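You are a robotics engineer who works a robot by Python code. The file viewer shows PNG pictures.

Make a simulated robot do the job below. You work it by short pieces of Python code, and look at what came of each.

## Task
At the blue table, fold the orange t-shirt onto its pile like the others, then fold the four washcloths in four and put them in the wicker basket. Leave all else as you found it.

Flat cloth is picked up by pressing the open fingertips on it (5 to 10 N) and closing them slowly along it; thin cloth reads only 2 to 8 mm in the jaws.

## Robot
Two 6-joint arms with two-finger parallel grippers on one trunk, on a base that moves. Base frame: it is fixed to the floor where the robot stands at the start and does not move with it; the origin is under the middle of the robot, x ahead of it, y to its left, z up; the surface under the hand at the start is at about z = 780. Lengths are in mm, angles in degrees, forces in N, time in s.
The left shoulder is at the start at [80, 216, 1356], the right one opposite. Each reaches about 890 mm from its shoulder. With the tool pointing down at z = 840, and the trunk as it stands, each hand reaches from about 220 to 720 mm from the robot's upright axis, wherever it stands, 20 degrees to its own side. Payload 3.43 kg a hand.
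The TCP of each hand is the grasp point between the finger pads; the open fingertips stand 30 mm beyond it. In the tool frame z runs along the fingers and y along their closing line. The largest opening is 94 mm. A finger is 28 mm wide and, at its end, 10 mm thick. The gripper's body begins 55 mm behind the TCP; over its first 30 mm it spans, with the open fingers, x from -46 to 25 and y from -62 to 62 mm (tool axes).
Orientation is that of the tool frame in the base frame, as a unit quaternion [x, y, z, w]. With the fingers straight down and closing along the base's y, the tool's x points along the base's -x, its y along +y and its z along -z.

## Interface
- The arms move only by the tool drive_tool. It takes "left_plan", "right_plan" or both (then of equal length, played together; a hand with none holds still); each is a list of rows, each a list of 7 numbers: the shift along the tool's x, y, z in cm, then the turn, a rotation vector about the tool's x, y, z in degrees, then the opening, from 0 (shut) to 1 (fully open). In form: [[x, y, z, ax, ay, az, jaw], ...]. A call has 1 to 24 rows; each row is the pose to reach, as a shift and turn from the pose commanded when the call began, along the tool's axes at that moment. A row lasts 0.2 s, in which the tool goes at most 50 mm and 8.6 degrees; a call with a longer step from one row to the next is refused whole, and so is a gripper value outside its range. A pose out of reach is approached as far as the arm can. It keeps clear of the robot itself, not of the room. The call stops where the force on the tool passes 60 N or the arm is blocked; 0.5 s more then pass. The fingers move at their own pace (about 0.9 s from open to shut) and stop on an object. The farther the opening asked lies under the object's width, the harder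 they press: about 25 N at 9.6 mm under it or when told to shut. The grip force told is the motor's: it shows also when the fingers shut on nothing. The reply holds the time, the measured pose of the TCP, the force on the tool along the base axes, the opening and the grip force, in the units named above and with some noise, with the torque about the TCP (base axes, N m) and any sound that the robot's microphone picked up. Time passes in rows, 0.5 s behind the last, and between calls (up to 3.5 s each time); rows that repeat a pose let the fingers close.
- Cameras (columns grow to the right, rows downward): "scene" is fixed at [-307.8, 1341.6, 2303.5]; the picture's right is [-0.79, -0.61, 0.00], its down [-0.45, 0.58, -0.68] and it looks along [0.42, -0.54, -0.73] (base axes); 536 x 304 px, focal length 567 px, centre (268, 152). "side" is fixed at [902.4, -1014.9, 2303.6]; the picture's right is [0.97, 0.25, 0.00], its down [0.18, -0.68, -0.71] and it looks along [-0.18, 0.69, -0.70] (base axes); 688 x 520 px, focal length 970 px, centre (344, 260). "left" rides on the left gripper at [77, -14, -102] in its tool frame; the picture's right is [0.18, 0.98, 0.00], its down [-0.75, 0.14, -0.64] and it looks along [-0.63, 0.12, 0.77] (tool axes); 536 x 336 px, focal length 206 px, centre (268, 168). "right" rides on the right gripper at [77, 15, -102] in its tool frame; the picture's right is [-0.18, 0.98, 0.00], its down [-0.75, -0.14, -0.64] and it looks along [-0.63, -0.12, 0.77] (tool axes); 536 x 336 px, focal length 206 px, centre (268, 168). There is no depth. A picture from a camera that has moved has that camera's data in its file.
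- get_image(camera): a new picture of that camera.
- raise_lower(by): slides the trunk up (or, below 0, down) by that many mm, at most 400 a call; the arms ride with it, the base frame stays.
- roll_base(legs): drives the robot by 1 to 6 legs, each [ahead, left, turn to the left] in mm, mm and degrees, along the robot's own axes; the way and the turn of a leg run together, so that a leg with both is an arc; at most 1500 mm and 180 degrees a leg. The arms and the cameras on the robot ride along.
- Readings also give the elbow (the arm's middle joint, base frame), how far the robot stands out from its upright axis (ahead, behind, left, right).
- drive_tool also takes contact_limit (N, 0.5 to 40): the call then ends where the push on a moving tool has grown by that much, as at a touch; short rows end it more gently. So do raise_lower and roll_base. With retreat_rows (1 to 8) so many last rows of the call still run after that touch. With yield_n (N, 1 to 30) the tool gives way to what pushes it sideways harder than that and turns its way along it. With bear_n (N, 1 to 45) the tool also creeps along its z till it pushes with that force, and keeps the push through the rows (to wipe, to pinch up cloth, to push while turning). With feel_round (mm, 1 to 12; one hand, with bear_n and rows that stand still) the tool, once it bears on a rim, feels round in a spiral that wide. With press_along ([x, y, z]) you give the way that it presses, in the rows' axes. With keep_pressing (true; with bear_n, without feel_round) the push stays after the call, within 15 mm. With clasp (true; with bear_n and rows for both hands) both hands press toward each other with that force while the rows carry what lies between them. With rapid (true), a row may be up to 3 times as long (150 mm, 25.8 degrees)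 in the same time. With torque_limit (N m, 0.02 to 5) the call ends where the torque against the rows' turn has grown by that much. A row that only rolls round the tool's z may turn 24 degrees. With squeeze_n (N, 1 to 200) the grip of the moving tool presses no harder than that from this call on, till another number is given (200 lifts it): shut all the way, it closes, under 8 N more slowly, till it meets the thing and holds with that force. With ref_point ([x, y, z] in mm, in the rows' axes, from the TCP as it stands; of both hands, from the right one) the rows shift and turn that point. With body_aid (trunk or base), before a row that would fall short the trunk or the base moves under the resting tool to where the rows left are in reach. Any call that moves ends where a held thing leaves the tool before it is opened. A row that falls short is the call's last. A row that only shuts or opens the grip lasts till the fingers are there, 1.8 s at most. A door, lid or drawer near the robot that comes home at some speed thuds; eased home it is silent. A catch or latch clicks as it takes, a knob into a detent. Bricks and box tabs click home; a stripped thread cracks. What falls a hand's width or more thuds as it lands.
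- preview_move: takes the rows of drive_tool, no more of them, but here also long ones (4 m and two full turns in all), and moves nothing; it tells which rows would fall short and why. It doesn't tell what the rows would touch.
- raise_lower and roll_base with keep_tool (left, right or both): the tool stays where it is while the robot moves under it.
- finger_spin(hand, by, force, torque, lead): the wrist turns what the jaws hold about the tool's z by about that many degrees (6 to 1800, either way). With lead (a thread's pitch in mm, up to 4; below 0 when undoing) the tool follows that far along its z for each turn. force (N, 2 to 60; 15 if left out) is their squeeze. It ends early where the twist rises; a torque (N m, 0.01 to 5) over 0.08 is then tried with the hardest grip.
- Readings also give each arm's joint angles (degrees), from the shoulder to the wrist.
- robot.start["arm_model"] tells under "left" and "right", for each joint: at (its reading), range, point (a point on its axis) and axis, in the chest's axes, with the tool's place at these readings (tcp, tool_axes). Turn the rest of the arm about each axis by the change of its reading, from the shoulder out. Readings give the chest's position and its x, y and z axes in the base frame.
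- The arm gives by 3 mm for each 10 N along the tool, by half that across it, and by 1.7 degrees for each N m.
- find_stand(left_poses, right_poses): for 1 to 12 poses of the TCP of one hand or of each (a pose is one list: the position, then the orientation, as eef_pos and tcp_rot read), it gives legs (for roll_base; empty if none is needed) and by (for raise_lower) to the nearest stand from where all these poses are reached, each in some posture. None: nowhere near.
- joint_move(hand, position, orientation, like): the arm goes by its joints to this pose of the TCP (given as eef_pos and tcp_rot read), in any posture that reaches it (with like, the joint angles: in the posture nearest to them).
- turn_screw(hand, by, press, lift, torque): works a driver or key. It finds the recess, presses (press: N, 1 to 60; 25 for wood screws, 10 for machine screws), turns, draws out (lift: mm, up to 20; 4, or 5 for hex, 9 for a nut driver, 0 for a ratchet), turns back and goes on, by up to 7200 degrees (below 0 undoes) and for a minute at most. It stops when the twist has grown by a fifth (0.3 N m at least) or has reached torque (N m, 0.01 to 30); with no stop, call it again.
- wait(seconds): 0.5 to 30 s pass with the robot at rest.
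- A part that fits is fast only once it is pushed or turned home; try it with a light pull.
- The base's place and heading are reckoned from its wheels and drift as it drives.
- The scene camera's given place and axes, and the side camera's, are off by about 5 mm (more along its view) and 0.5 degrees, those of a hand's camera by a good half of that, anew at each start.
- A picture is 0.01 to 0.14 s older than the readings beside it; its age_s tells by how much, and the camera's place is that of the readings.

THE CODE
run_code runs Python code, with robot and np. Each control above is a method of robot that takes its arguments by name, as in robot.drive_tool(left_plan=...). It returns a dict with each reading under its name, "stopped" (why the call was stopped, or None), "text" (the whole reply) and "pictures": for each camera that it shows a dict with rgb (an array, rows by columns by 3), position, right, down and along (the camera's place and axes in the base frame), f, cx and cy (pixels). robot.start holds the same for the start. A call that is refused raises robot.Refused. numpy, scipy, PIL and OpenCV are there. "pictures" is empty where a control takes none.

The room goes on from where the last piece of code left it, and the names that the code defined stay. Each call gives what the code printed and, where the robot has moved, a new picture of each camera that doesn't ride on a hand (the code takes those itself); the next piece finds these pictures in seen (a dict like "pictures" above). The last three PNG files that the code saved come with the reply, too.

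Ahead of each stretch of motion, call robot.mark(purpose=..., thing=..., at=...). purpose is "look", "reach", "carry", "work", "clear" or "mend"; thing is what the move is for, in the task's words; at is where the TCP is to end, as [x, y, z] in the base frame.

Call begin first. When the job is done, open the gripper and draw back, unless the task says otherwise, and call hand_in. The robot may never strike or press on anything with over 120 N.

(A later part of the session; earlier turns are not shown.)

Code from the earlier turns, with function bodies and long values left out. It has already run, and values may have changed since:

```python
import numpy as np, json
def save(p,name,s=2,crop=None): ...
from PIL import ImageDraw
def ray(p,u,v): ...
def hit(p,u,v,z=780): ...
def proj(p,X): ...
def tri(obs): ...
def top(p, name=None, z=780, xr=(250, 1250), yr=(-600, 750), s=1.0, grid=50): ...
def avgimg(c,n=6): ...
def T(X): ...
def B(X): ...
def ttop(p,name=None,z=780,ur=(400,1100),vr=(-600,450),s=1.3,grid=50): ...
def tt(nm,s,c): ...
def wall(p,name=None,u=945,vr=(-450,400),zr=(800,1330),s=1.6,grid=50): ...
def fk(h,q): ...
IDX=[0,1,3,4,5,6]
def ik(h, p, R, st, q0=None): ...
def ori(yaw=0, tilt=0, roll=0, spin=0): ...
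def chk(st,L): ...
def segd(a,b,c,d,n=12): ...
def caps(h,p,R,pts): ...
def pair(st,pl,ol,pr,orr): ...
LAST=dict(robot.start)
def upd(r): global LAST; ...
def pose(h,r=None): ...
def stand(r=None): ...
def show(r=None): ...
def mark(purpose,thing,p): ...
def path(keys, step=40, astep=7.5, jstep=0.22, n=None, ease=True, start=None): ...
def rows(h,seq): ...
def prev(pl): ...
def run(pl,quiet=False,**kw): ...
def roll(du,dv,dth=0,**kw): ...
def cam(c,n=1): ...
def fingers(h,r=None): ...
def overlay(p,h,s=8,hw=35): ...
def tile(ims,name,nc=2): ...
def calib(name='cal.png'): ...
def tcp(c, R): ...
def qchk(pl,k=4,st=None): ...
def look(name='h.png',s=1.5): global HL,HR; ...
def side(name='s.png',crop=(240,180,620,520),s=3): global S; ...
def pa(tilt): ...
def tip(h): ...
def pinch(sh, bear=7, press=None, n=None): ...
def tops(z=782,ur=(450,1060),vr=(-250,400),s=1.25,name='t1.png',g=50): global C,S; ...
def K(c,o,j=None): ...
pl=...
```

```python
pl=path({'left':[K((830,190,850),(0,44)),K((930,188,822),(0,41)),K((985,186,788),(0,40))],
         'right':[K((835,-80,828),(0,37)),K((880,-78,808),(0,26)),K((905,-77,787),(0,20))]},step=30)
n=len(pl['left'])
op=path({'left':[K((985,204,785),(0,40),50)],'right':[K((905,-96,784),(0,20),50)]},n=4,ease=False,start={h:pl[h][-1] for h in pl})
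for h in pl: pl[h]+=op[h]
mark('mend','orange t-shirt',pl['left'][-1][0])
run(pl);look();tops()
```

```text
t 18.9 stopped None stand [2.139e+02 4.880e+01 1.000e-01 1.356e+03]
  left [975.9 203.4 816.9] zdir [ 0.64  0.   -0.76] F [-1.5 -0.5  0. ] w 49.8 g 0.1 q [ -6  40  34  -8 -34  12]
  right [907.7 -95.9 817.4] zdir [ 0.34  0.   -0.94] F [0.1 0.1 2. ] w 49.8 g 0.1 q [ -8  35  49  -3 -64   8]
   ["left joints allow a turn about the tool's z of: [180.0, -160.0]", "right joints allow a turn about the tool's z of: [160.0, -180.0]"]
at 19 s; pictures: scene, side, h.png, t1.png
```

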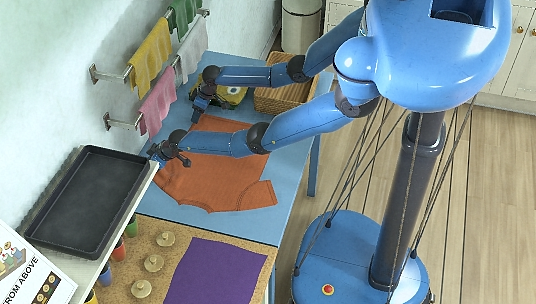

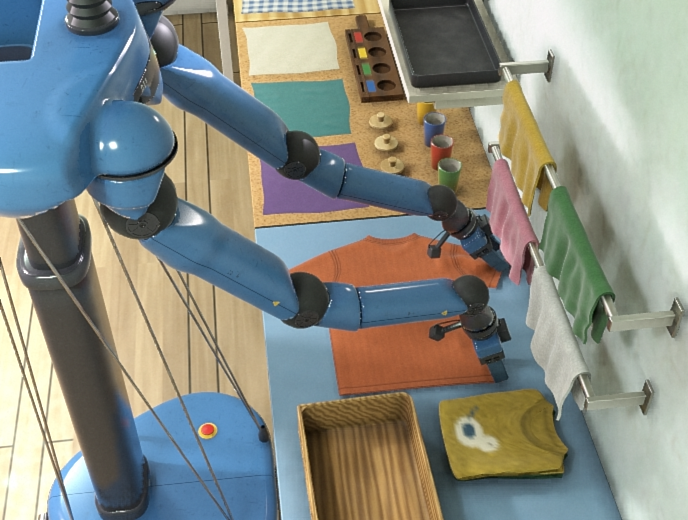

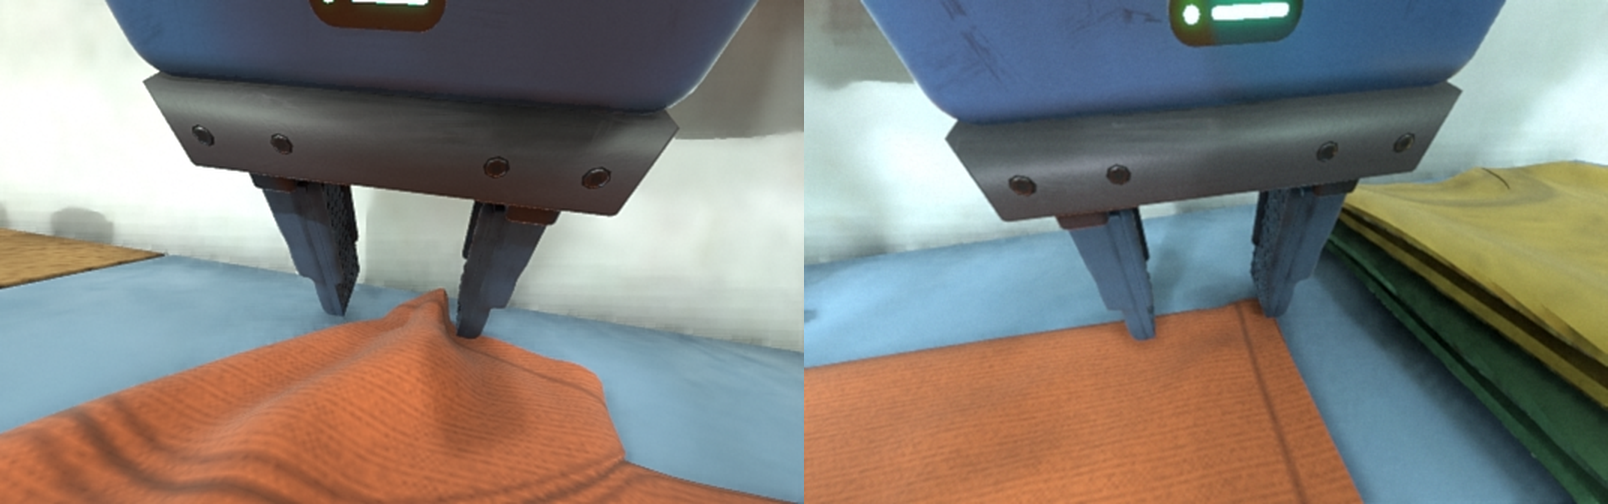

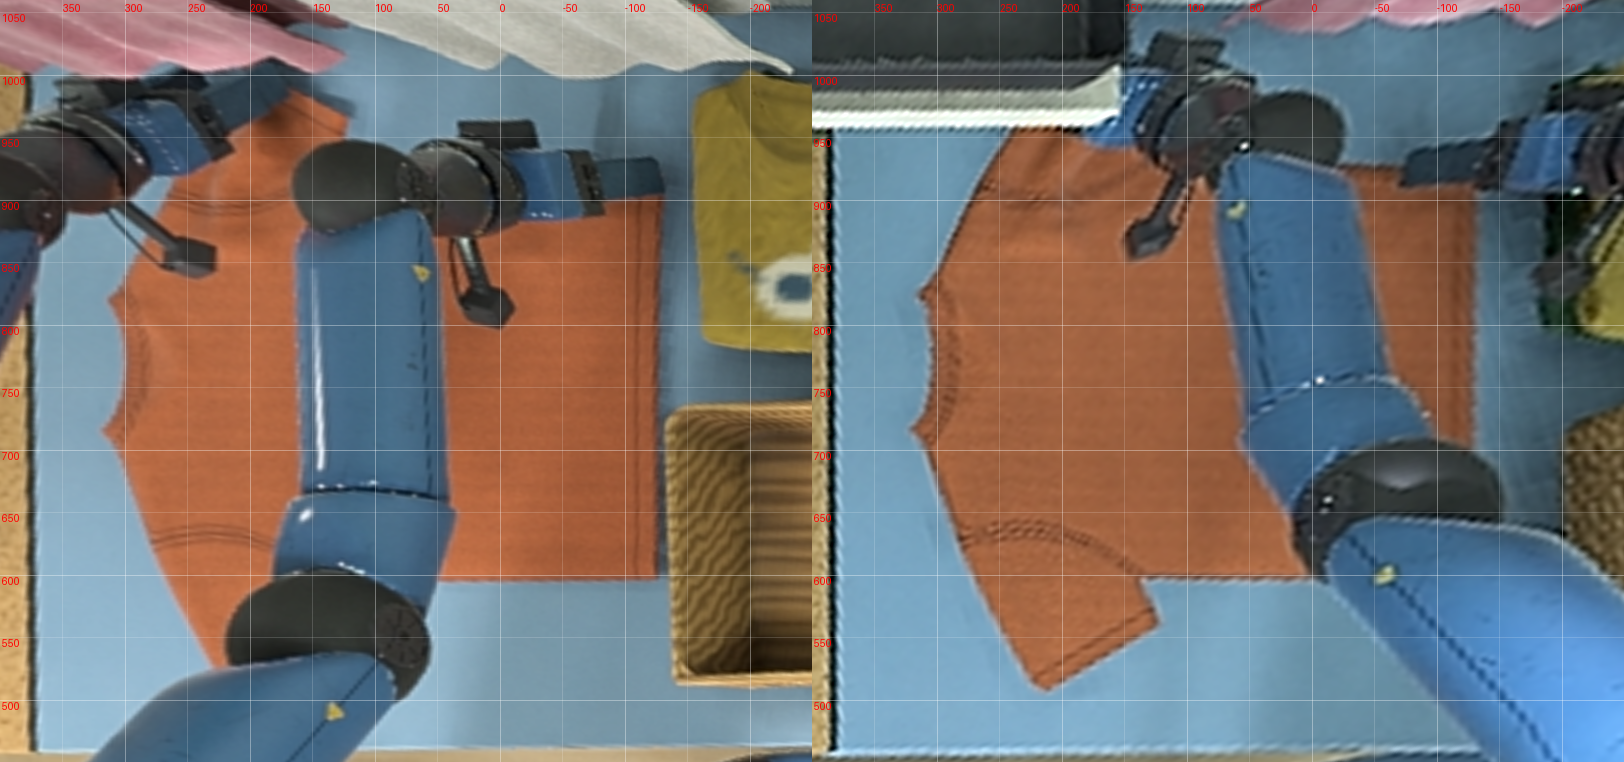

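```python
pl=path({'left':[K((950,204,815),(-4,37),45),K((760,205,850),(-45,18),40),K((580,205,825),(-85,2),36),K((541,205,792),(-90,0),36)],
         'right':[K((890,-96,812),(-5,18),45),K((770,-102,845),(-45,9),40),K((650,-107,822),(-85,1),36),K((623,-107,792),(-90,0),36)]},step=45)
qchk(pl);prev(pl)
st=stand()
for h,c,o in [('left',(450,205,815),(-90,0,0)),('left',(450,205,815),(-90,0,20)),('right',(525,-107,815),(-90,0,0)),('left',(715,205,805),(-90,0,-35)),('right',(635,-107,805),(-90,0,-40))]:
    p,R,_=K(c,o);q,e,pts=ik(h,p,R,st);print(h,c,o,R[:,2].round(2),round(e),q[IDX].round(),pts[3].round(),pts[5].round())
```

```text
left 0 [952. 204. 842.] e0 [ -6.  32.  53.  -3. -47.   4.] elb [ 515.  242. 1068.] wr [ 826.  210. 1004.]
left 4 [853. 203. 874.] e0 [ -3.  19.  83.   9. -76. -20.] elb [ 448.  256. 1027.] wr [ 766.  239. 1056.]
left 8 [733. 202. 882.] e0 [  -3.    9.  101.   12. -100.  -46.] elb [ 389.  260. 1005.] wr [ 700.  245. 1080.]
left 12 [617. 202. 865.] e0 [  -8.   -4.  114.    4. -109.  -69.] elb [306. 263. 992.] wr [ 613.  218. 1069.]
left 15 [541. 205. 822.] e0 [ -14.  -16.  118.    0. -102.  -76.] elb [231. 279. 997.] wr [ 541.  205. 1027.]
right 0 [898. -96. 840.] e0 [ -8.  33.  57.  -4. -72.  12.] elb [ 519. -136. 1071.] wr [ 833.  -92. 1034.]
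right 4 [ 839. -103.  869.] e0 [ -9.  26.  75.  -7. -90.  33.] elb [ 482. -136. 1046.] wr [ 797.  -84. 1068.]
right 8 [ 756. -108.  876.] e0 [ -10.   17.   91.   -7. -104.   60.] elb [ 430. -142. 1019.] wr [ 739.  -87. 1079.]
right 12 [ 675. -108.  861.] e0 [ -10.    6.  103.   -2. -109.   88.] elb [ 365. -154.  999.] wr [ 673. -101. 1066.]
right 15 [ 623. -107.  822.] e0 [ -10.   -3.  106.   -0. -103.  100.] elb [ 310. -164.  992.] wr [ 623. -107. 1027.]
N 16 every row is in reach
left (450, 205, 815) (-90, 0, 0) [ 0.  0. -1.] 0 [ -21.  -30.  132.    0. -101.  -69.] [ 152.  318. 1025.] [ 450.  205. 1050.]
left (450, 205, 815) (-90, 0, 20) [ 0.34  0.   -0.94] 0 [-38. -43. 134. -13. -75. -51.] [ 119.  401. 1067.] [ 370.  205. 1036.]
right (525, -107, 815) (-90, 0, 0) [ 0.  0. -1.] 0 [ -14.  -18.  124.   -0. -106.  105.] [ 219. -186. 1000.] [ 525. -107. 1050.]
left (715, 205, 805) (-90, 0, -35) [-0.57 -0.   -0.82] 0 [  -6.   39.   40.    4. -113.  -83.] [ 548.  237. 1097.] [850. 205. 998.]
right (635, -107, 805) (-90, 0, -40) [-0.64 -0.   -0.77] 40 [  -7.   36.   34.    5. -115.   97.] [ 537. -137. 1086.] [ 822. -102.  947.]
at 19 s; pictures: scene, side
```

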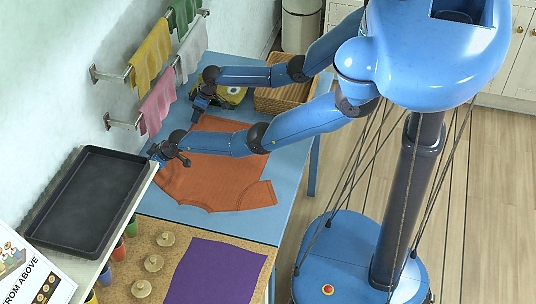

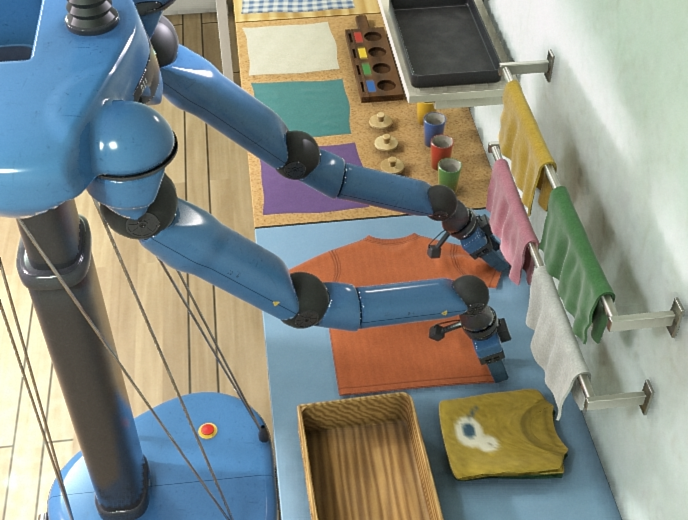

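```python
mark('reach','orange t-shirt',pl['left'][-1][0])
run(pl);look();tops()
def near(z=782,r=100,s=3.5,name='t2.png'):
    ims=[]
    for h,p in (('left',HL),('right',HR)):
        t=tip(h);u0=int(round(t[0]/10)*10);v0=int(round(t[1]/10)*10)
        im=ttop(p,None,z,(u0-r,u0+r),(v0-r,v0+r),s,20);d=ImageDraw.Draw(im)
        for a,b in fingers(h)[::2]:
            d.line([((v0+r-a[1])*s,(u0+r-a[0])*s),((v0+r-b[1])*s,(u0+r-b[0])*s)],fill=(255,255,0))
        ims.append(im)
    tile(ims,name)
near()
```

```text
t 22.8 stopped None stand [2.148e+02 4.890e+01 1.000e-01 1.356e+03]
  left [541.8 208.3 822.9] zdir [-0. -0. -1.] F [-1.2 -0.1  0.2] w 36.7 g 0.1 q [ -12  -16  118    0 -102  -78]
  right [ 623.7 -107.7  820.8] zdir [-0.   -0.01 -1.  ] F [-3.   0.3  2.1] w 36.7 g 0.0 q [ -10   -3  106    0 -103  100]
   ["left joints allow a turn about the tool's z of: [90.0, -250.0]", "right joints allow a turn about the tool's z of: [70.0, -270.0]"]
at 23 s; pictures: scene, side, h.png, t1.png, t2.png
```

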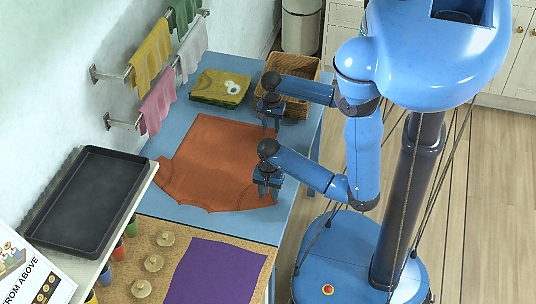

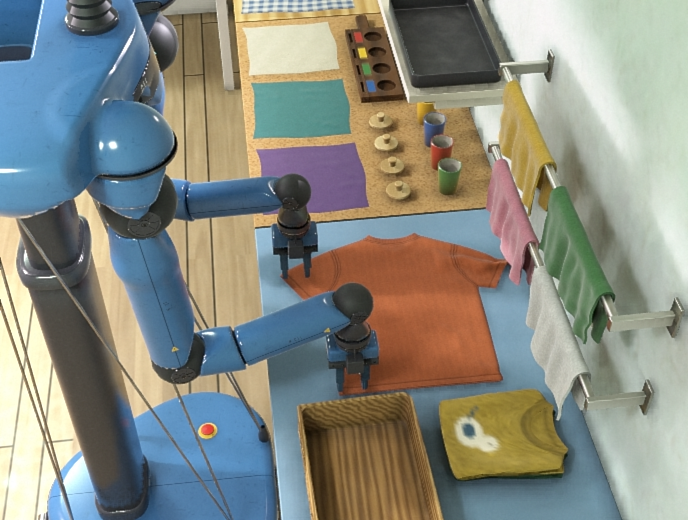

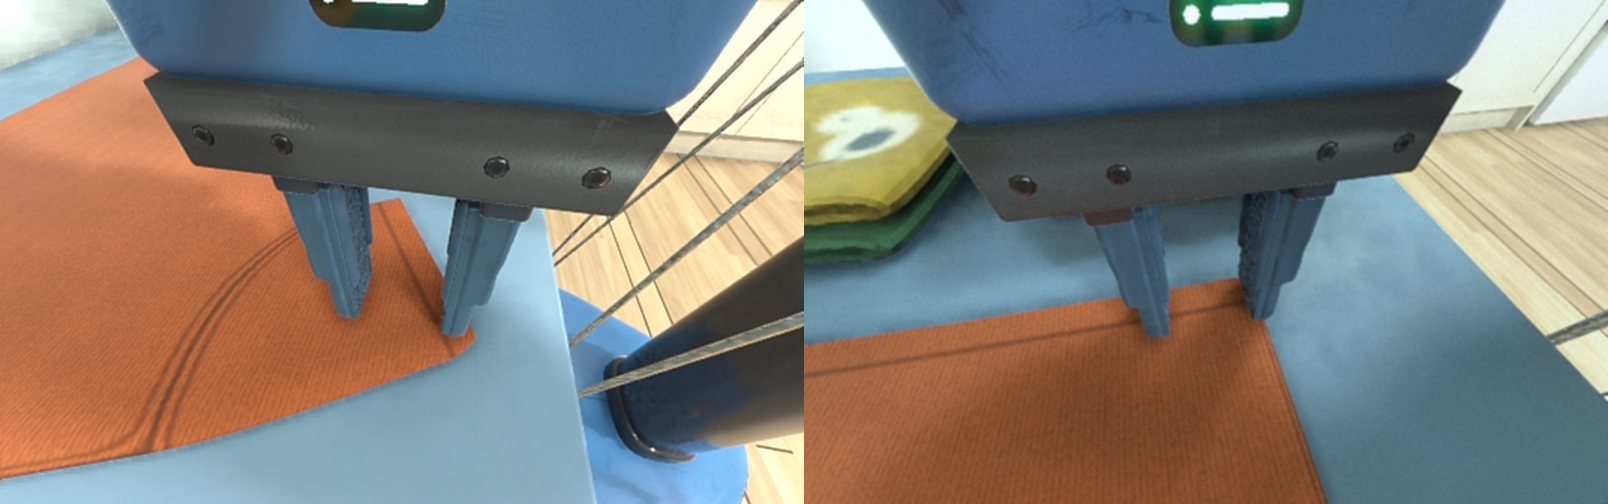

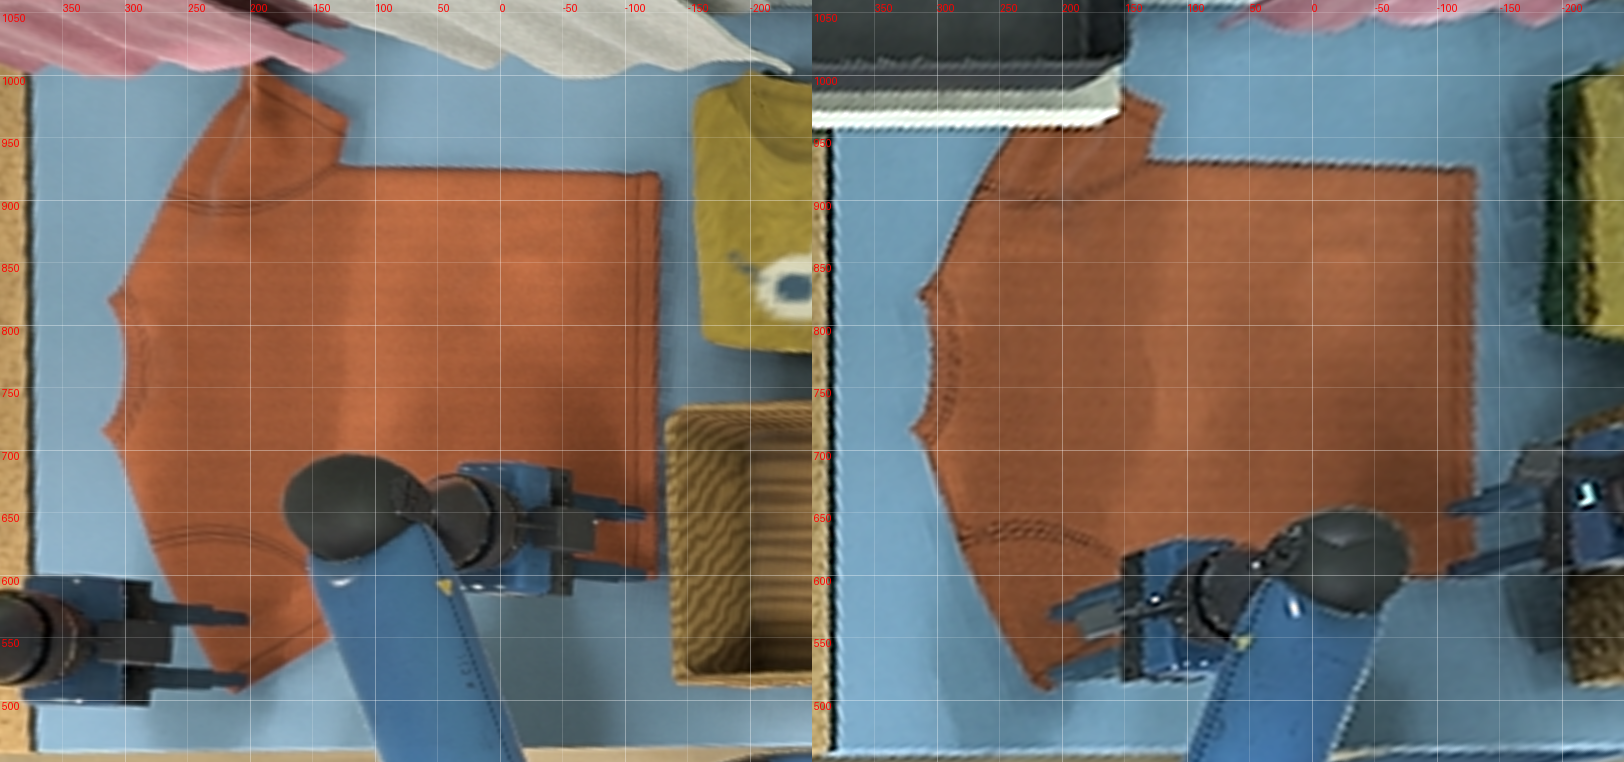

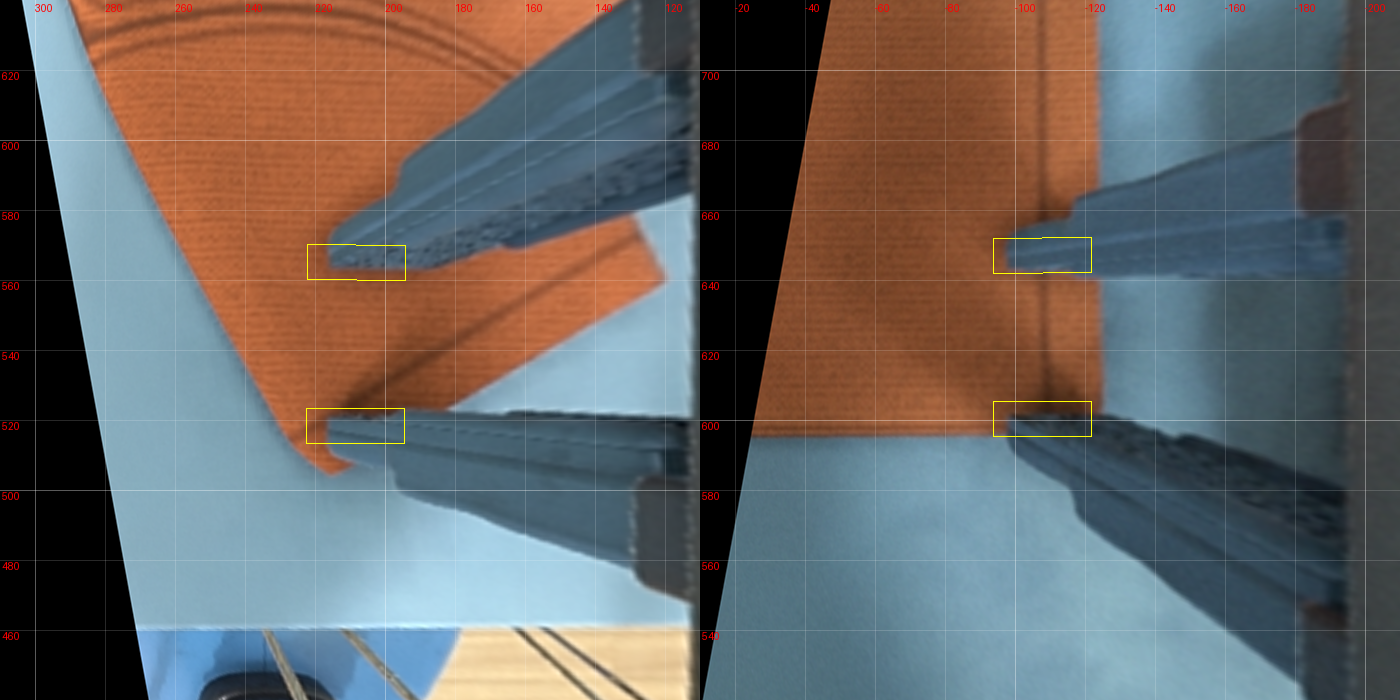

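```python
def grab(tg,bear=7,press=None,hold=4,shift=None,**kw):
    # tg {hand:(p,R,jaw)}; goes there, bears, shuts slowly
    pl=path({h:[k] for h,k in tg.items()},n=2)
    w0=max(s[-1][2] for s in pl.values())*94;n=max(3,int((w0-13)/4.5))
    for h in pl:
        p,R,j=pl[h][-1];pl[h]+=[(p,R,j)]*hold
        w=j*94;d=np.array((shift or {}).get(h,[0,0,0]),float)
        pl[h]+=[(p+d*min(1,(w-x)/(w-5)),R,x/94) for x in list(np.linspace(w,13,n+1)[1:])+[0,0,0]]
    if press: kw['press_along']=press
    assert len(pl[h])<=24,len(pl[h])
    return run(pl,bear_n=bear,**kw)
mark('work','orange t-shirt',(538,209,812))
grab({'left':K((537,209,784),(-90,0)),'right':K((620,-107,784),(-90,0))})
look();side()
```

```text
t 36.1 stopped None stand [2.131e+02 4.900e+01 1.000e-01 1.356e+03]
  left [535.9 208.3 813.3] zdir [ 0.01  0.   -1.  ] F [0.  1.2 6.4] w 5.3 g 7.3 q [ -13  -17  117    0 -100  -77]
  right [ 620.1 -107.   812.4] zdir [ 0.  0. -1.] F [-0.9  1.6  7. ] w 4.2 g 25.2 q [ -10   -4  105    0 -101  100]
   ["left joints allow a turn about the tool's z of: [90.0, -250.0]", "right joints allow a turn about the tool's z of: [70.0, -270.0]"]
at 36 s; pictures: scene, side, h.png, s.png
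```

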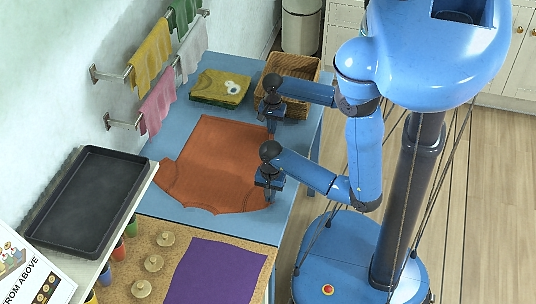

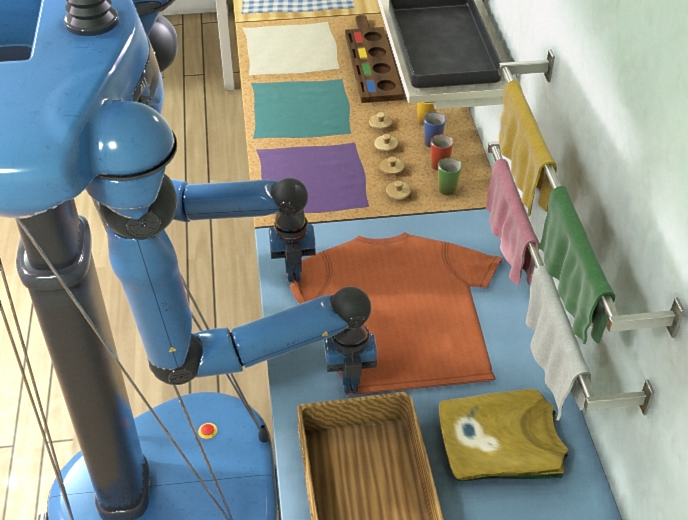

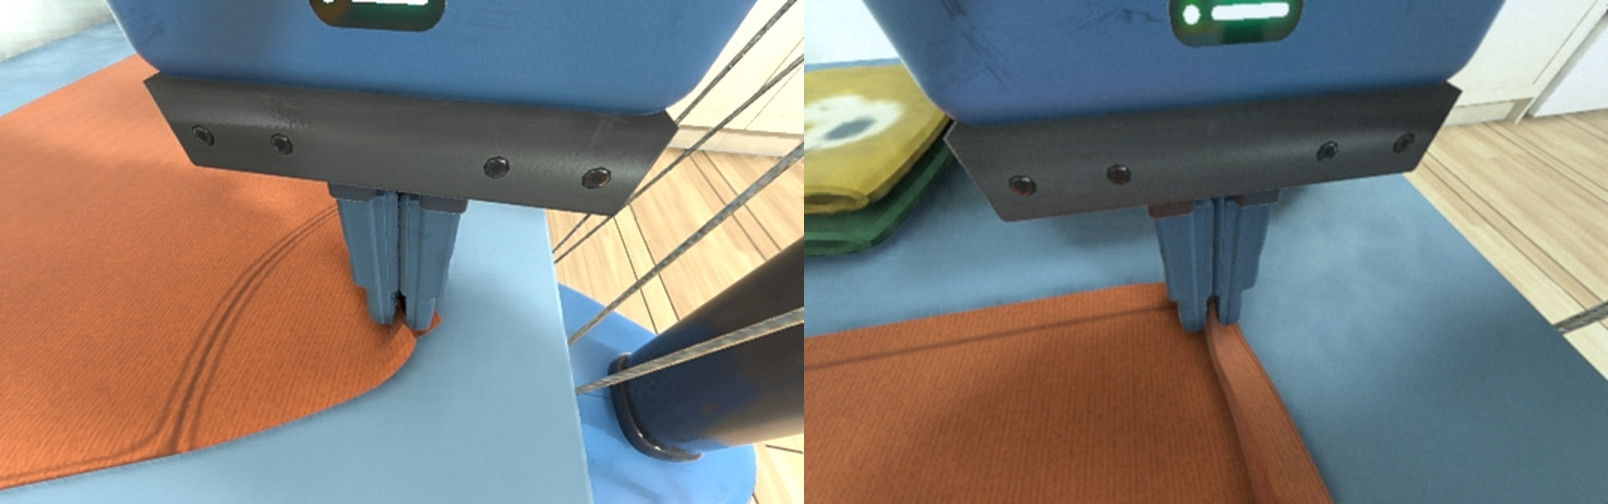

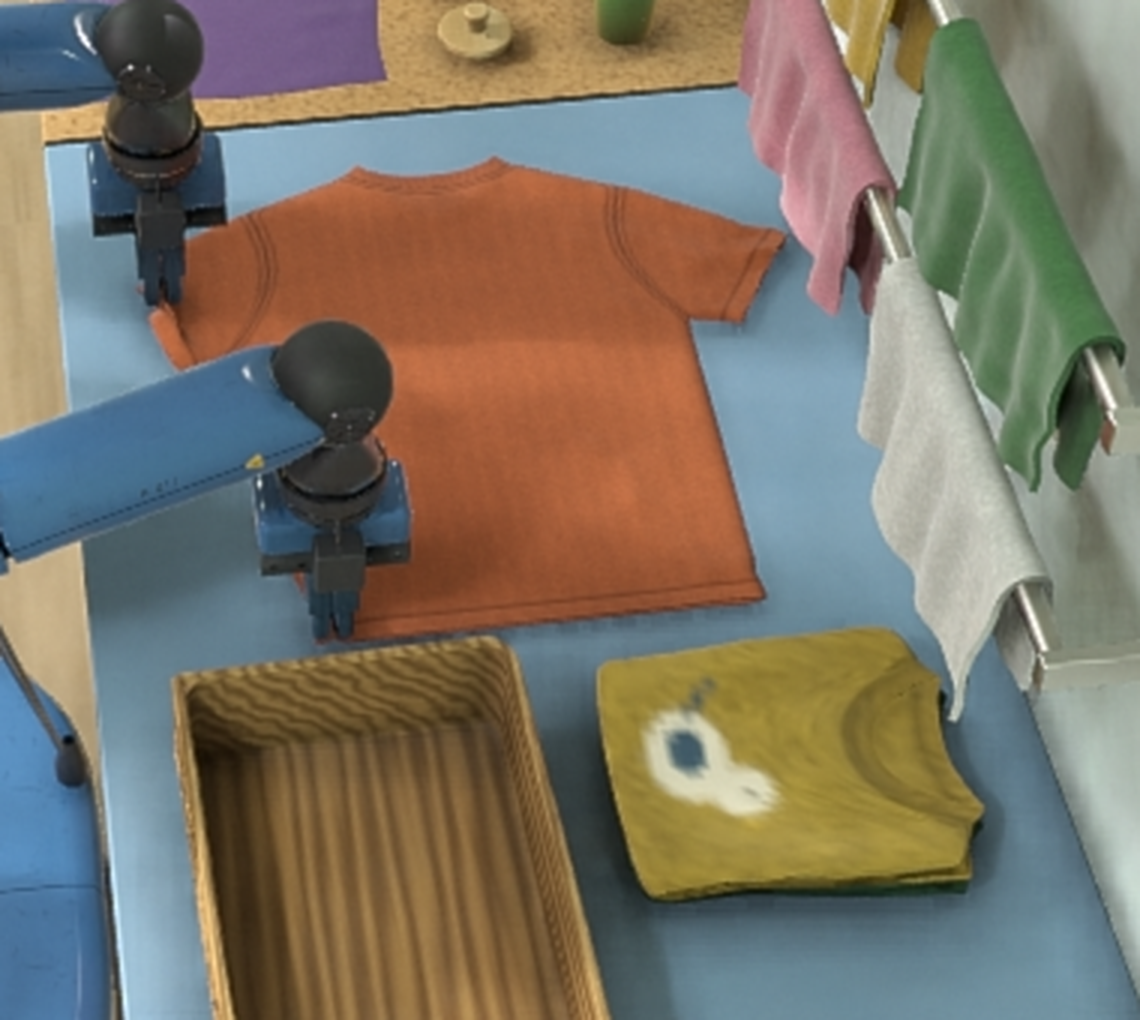

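```python
pl=path({'left':[K((520,211,794),(-90,0)),K((431,226,797),(-90,0))],'right':[K((604,-104,794),(-90,0)),K((515,-92,797),(-90,0))]},step=25)
prev(pl)
mark('work','orange t-shirt',pl['left'][-1][0])
run(pl);look();tops(ur=(380,990))
```

```text
N 5 every row is in reach
t 37.7 stopped None stand [2.147e+02 4.900e+01 1.000e-01 1.356e+03]
  left [432.3 227.1 825. ] zdir [-0.01 -0.   -1.  ] F [-0.1  0.  -0.1] w 5.0 g 5.7 q [-15 -35 130   0 -96 -75]
  right [514.7 -92.2 824.9] zdir [-0.  0. -1.] F [-1.7  1.2  3. ] w 4.2 g 24.8 q [ -19  -19  121    0 -102  109]
   ["left joints allow a turn about the tool's z of: [90.0, -240.0]", "right joints allow a turn about the tool's z of: [60.0, -280.0]"]
at 39 s; pictures: scene, side, h.png, t1.png
```

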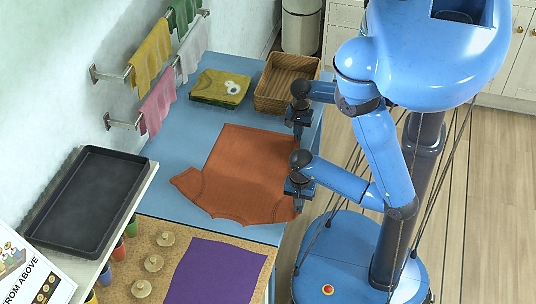

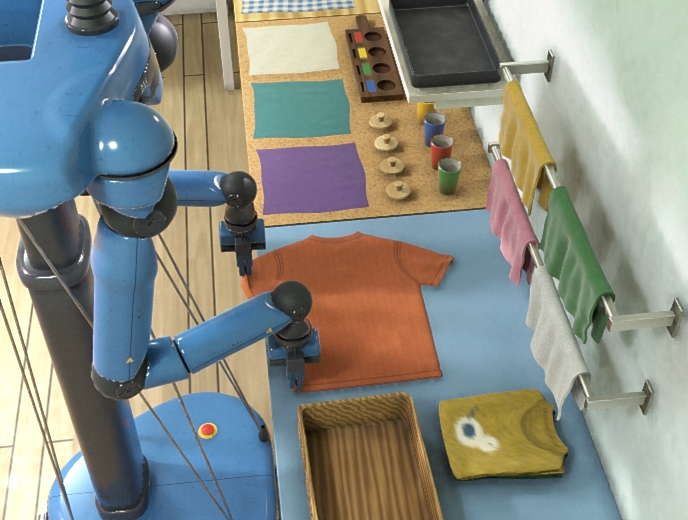

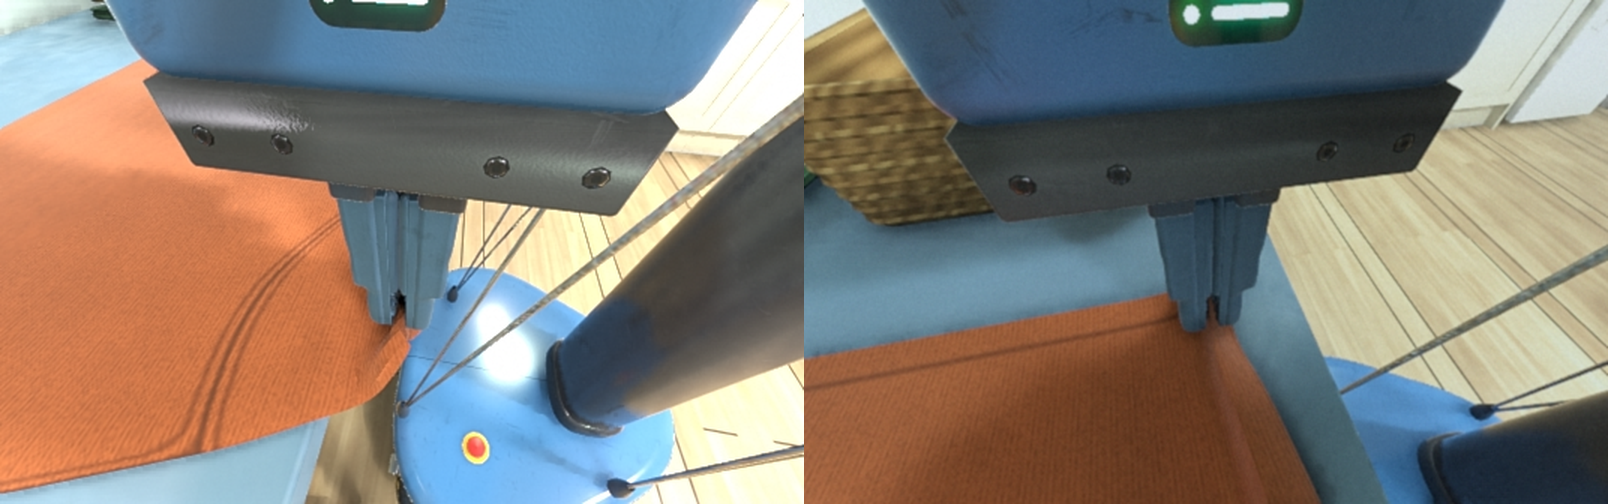

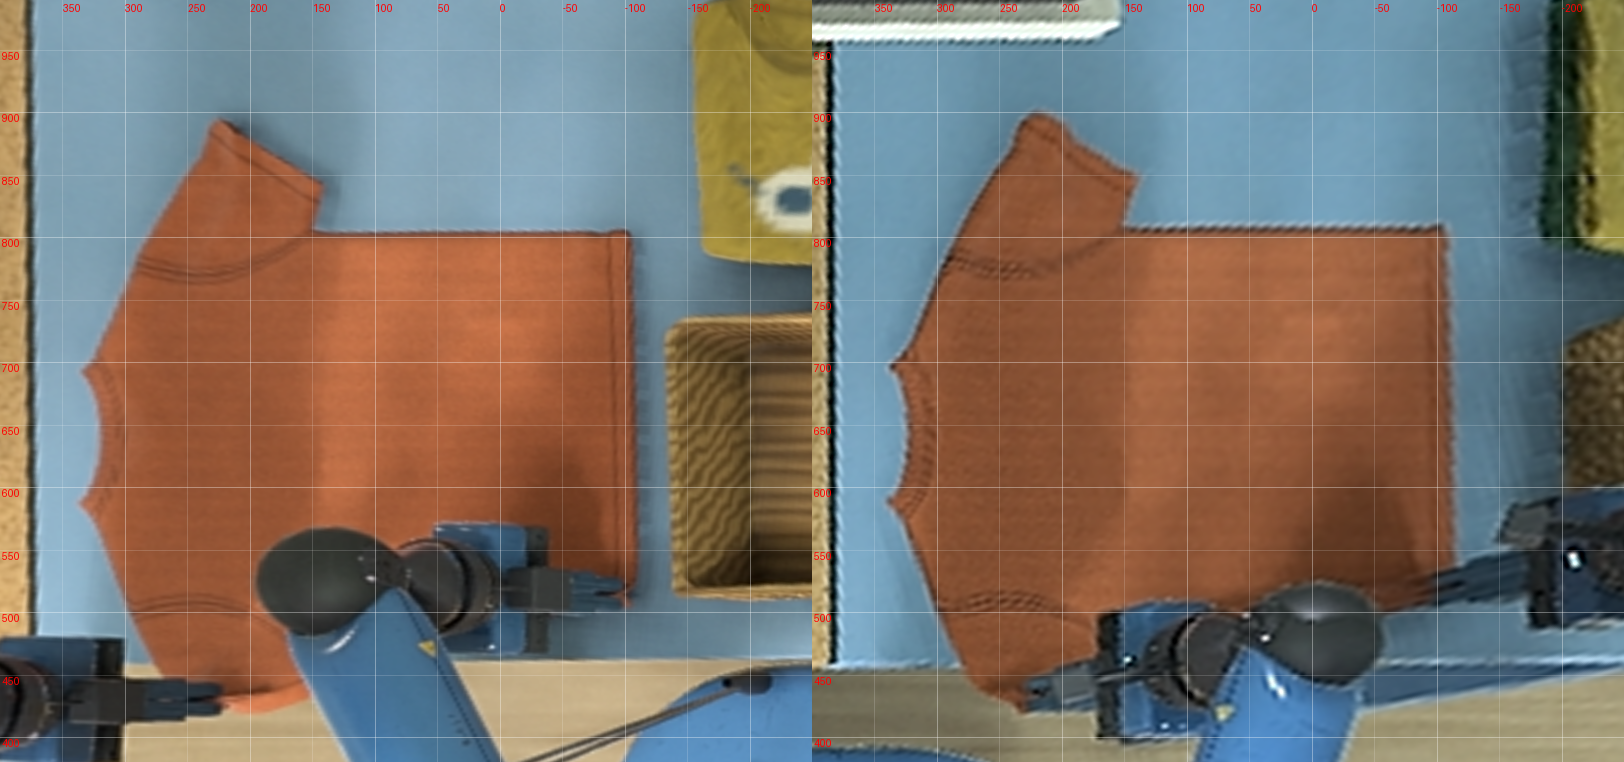

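```python
st=stand()
for z in (1356,1420):
  for h,c in [('left',(657,227,803)),('right',(578,-92,803))]:
    for a in (-15,-20,-25,-30,-35):
        p,R,_=K(c,(-90,0,a));q,e,pts=ik(h,p,R,(st[0],st[1],st[2],z),LAST[h+'_joint angles']);print(z,h,a,round(e),q[IDX].round())
```

```text
1356 left -15 2 [  -5.   11.   90.    1. -115.  -84.]
1356 left -20 13 [  -5.   13.   84.    2. -115.  -85.]
1356 left -25 23 [  -5.   16.   78.    2. -115.  -85.]
1356 left -30 30 [  -5.   21.   68.    3. -115.  -85.]
1356 left -35 33 [  -4.   29.   51.    3. -115.  -85.]
1356 right -15 10 [ -12.   -2.  104.    4. -115.  103.]
1356 right -20 23 [ -12.   -0.  101.    5. -115.  103.]
1356 right -25 35 [ -11.    2.   96.    6. -115.  103.]
1356 right -30 46 [ -10.    4.   91.    7. -115.  103.]
1356 right -35 57 [ -10.    7.   85.    8. -115.  103.]
1420 left -15 0 [  -5.   11.   78.    1. -104.  -85.]
1420 left -20 0 [  -5.   15.   71.    2. -106.  -85.]
1420 left -25 0 [  -5.   19.   64.    2. -108.  -85.]
1420 left -30 0 [  -5.   23.   56.    2. -109.  -85.]
1420 left -35 0 [  -4.   28.   46.    3. -109.  -86.]
1420 right -15 0 [ -12.   -1.   92.    3. -106.  103.]
1420 right -20 0 [ -11.    3.   88.    4. -110.  102.]
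1420 right -25 0 [ -11.    6.   82.    5. -113.  102.]
1420 right -30 0 [ -10.    9.   76.    6. -115.  102.]
1420 right -35 7 [ -10.   13.   69.    6. -115.  101.]
at 39 s; pictures: none, as the robot has not moved
```

```python
mark('work','orange t-shirt',(672,227,829))
upd(robot.raise_lower(by=70,keep_tool='both'));show()
pl=path({'left':[K((470,227,850),(-90,0,0)),K((545,227,882),(-90,0,-10)),K((618,227,855),(-90,0,-24)),K((657,227,804),(-90,0,-33))],
         'right':[K((524,-92,812),(-90,0,-2)),K((546,-92,826),(-90,0,-12)),K((568,-92,820),(-90,0,-24)),K((580,-92,802),(-90,0,-31))]},step=28)
prev(pl)
run(pl);look();side();tops(ur=(380,990))
```

```text
t 40.3 stopped None stand [2.1400e+02 4.9000e+01 1.0000e-01 1.4244e+03]
  left [431.7 226.6 824.6] zdir [-0.01 -0.   -1.  ] F [-0.7 -0.4 -1.2] w 4.8 g 5.1 q [-15 -33 117   0 -84 -75]
  right [514.6 -92.1 824.1] zdir [-0.  0. -1.] F [-2.   0.8  1.9] w 4.2 g 25.3 q [-19 -19 108   0 -89 109]
N 13 left hand would fall short: row 7, 8, 9, 10, 11, 12 (row 7: joint 5 at its end (1 is at the shoulder); short by 14.0 mm and 2.0 degrees; another posture of the arm reaches the last pose; with body_aid the robot looks for a place from which the rows are in reach)
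t 42.2 stopped None stand [2.1450e+02 4.9100e+01 1.0000e-01 1.4244e+03]
  left [550.8 226.7 908.9] zdir [-0.17 -0.   -0.99] F [-0.2  0.1 -0.9] w 4.5 g 4.1 q [  -7   -9  115    2 -116  -82]
  right [557.4 -91.1 855.2] zdir [-0.24 -0.01 -0.97] F [-2.1  3.3  1.5] w 4.2 g 25.2 q [ -14   -5  101    3 -109  104]
   ['left hand out of reach, approached as far as the arm can: row 7 (row 7: joint 5 at its end (1 is at the shoulder); short by 14.0 mm and 2.0 degrees)', "left joints allow a turn about the tool's z of: [90.0, -250.0]", "right joints allow a turn about the tool's z of: [60.0, -270.0]"]
at 43 s; pictures: scene, side, h.png, s.png, t1.png
```

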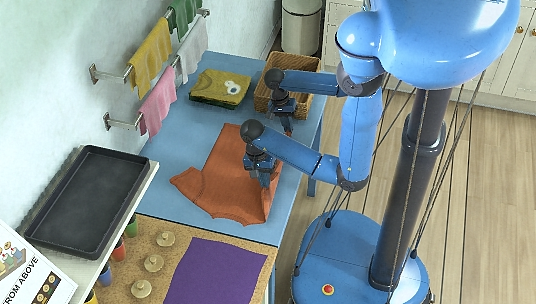

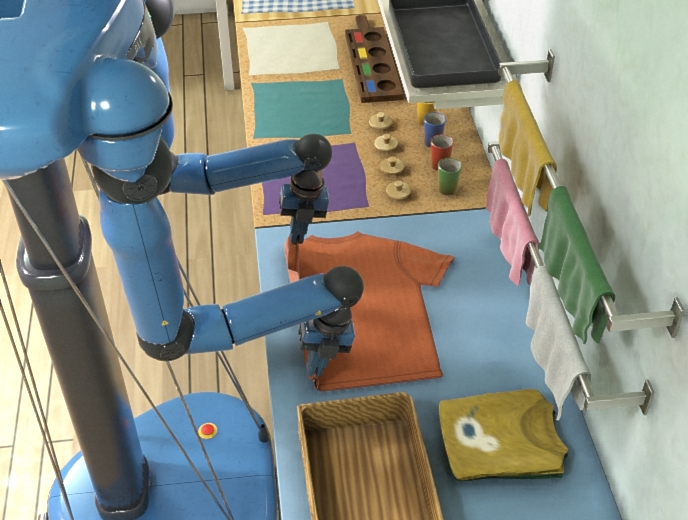

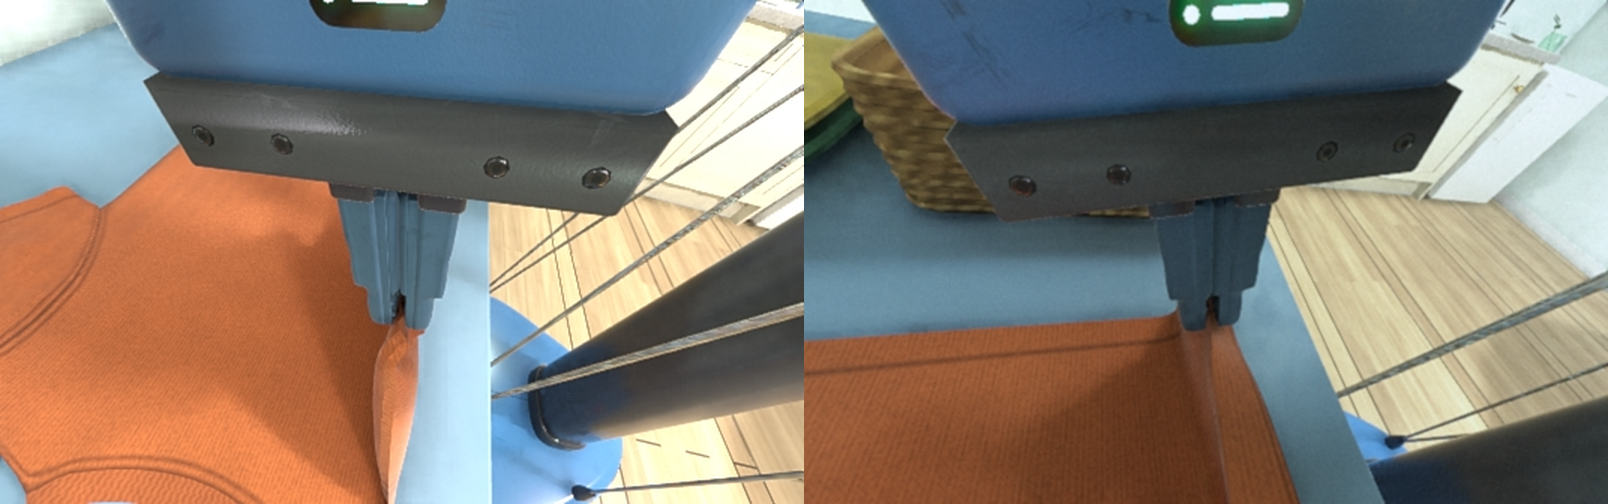

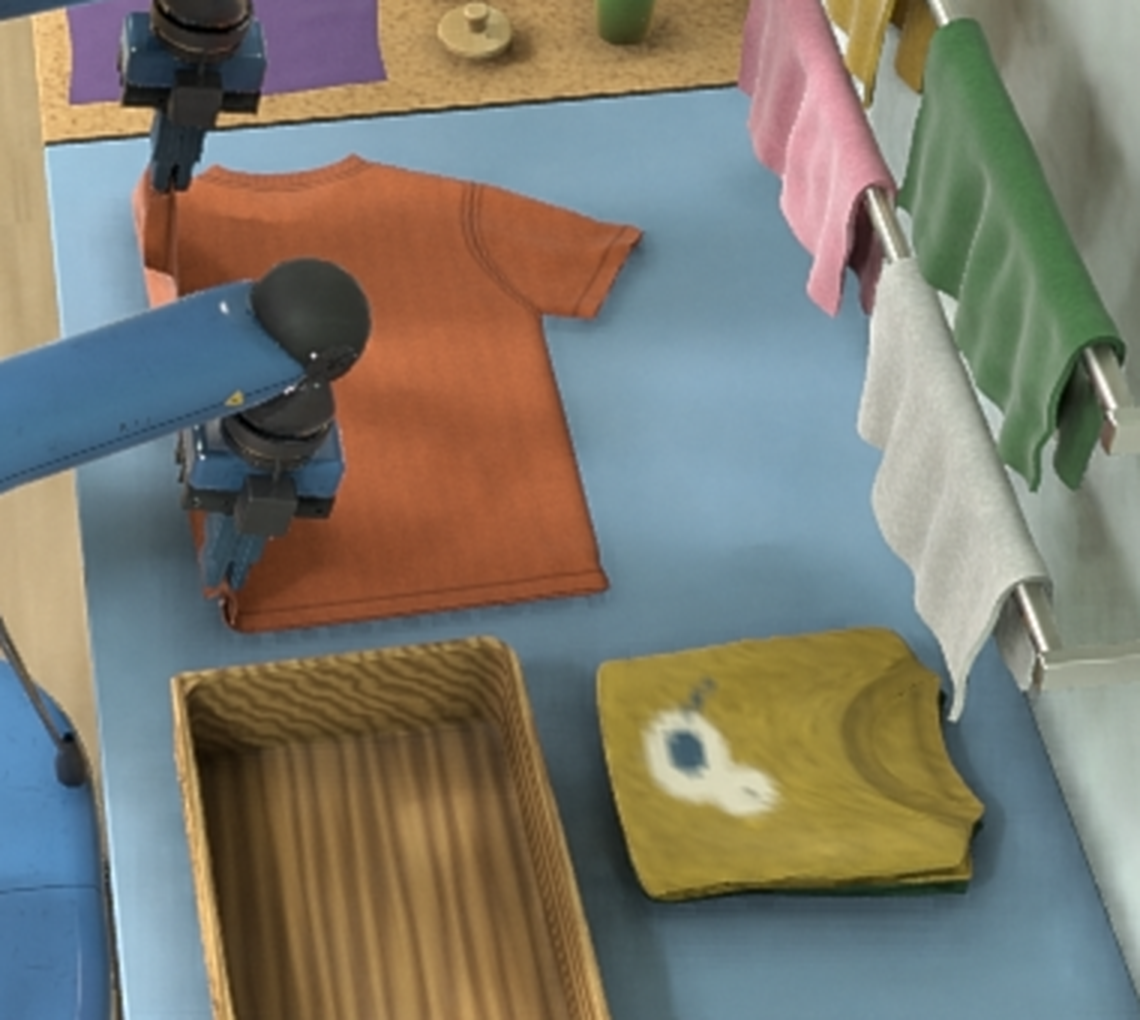

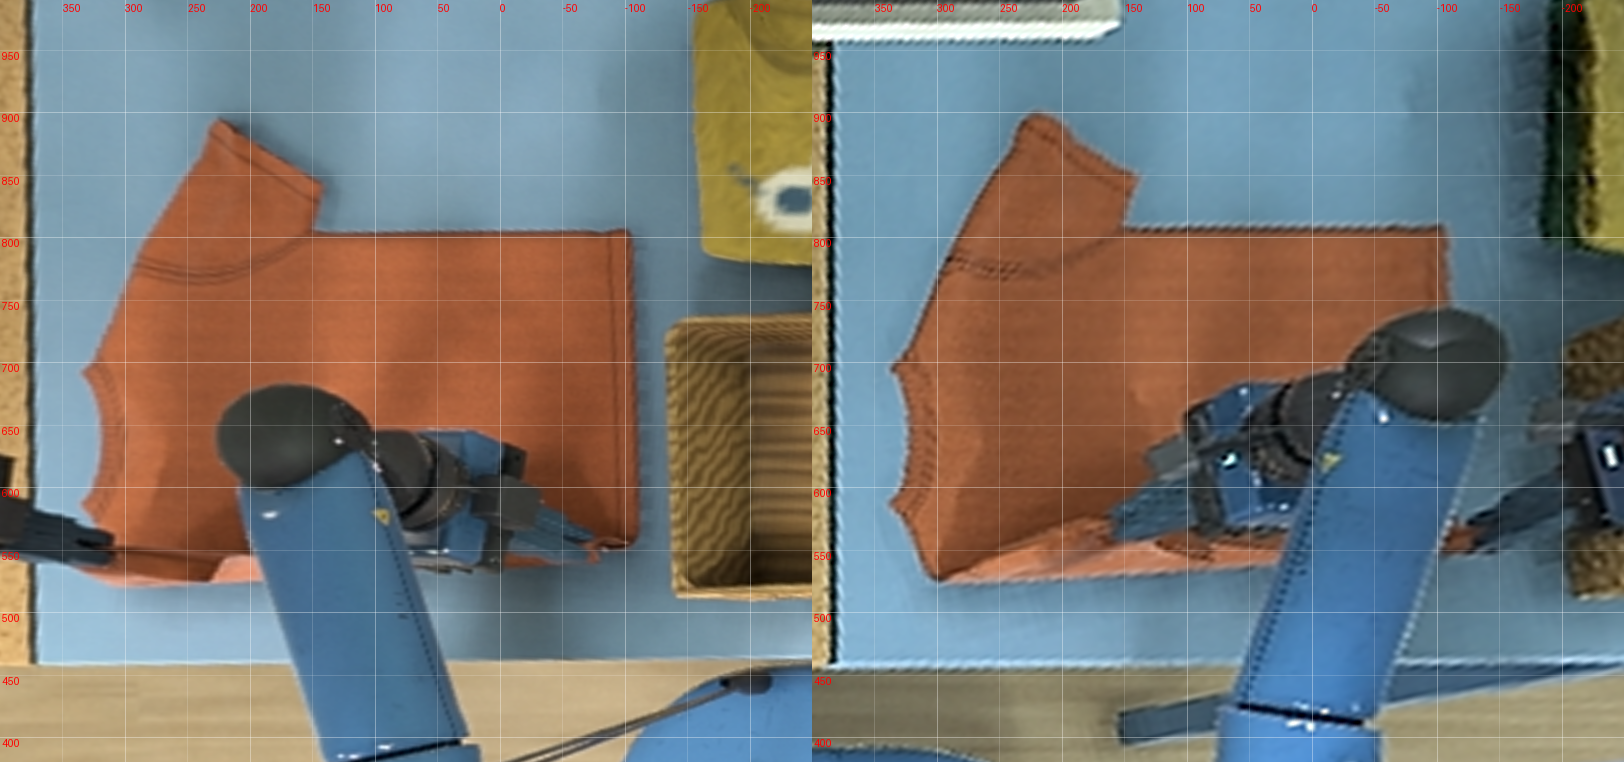

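```python
def ok(pl):
    kw={}
    for h,s in pl.items():
        idx=np.unique(np.linspace(0,len(s)-1,min(24,len(s))).round().astype(int));kw[h+'_plan']=rows(h,[s[k] for k in idx])
    t=robot.preview_move(**kw)['text']
    if 'every row is in reach' not in t: raise RuntimeError(t)
def go(pl,**kw):
    ok(pl);return run(pl,**kw)
pl=path({'left':[K((600,227,858),(-90,0,-14)),K((640,227,828),(-90,0,-24)),K((657,227,803),(-90,0,-33))],
         'right':[K((562,-92,820),(-90,0,-19)),K((574,-92,811),(-90,0,-26)),K((581,-92,801),(-90,0,-30))]},step=25)
go(pl);look();side();tops(ur=(380,990))
```

```text
t 44.6 stopped None stand [2.1510e+02 4.8900e+01 1.0000e-01 1.4244e+03]
  left [673.7 227.3 828.3] zdir [-0.55  0.   -0.84] F [-0.9 -0.1 -1.1] w 4.5 g 4.5 q [  -4   26   49    2 -108  -86]
  right [596.2 -92.4 826.6] zdir [-0.5   0.   -0.87] F [-1.9  2.8  2.3] w 4.2 g 25.2 q [ -10   10   74    6 -114  101]
   ["left joints allow a turn about the tool's z of: [80.0, -250.0]", "right joints allow a turn about the tool's z of: [70.0, -270.0]"]
at 45 s; pictures: scene, side, h.png, s.png, t1.png
```

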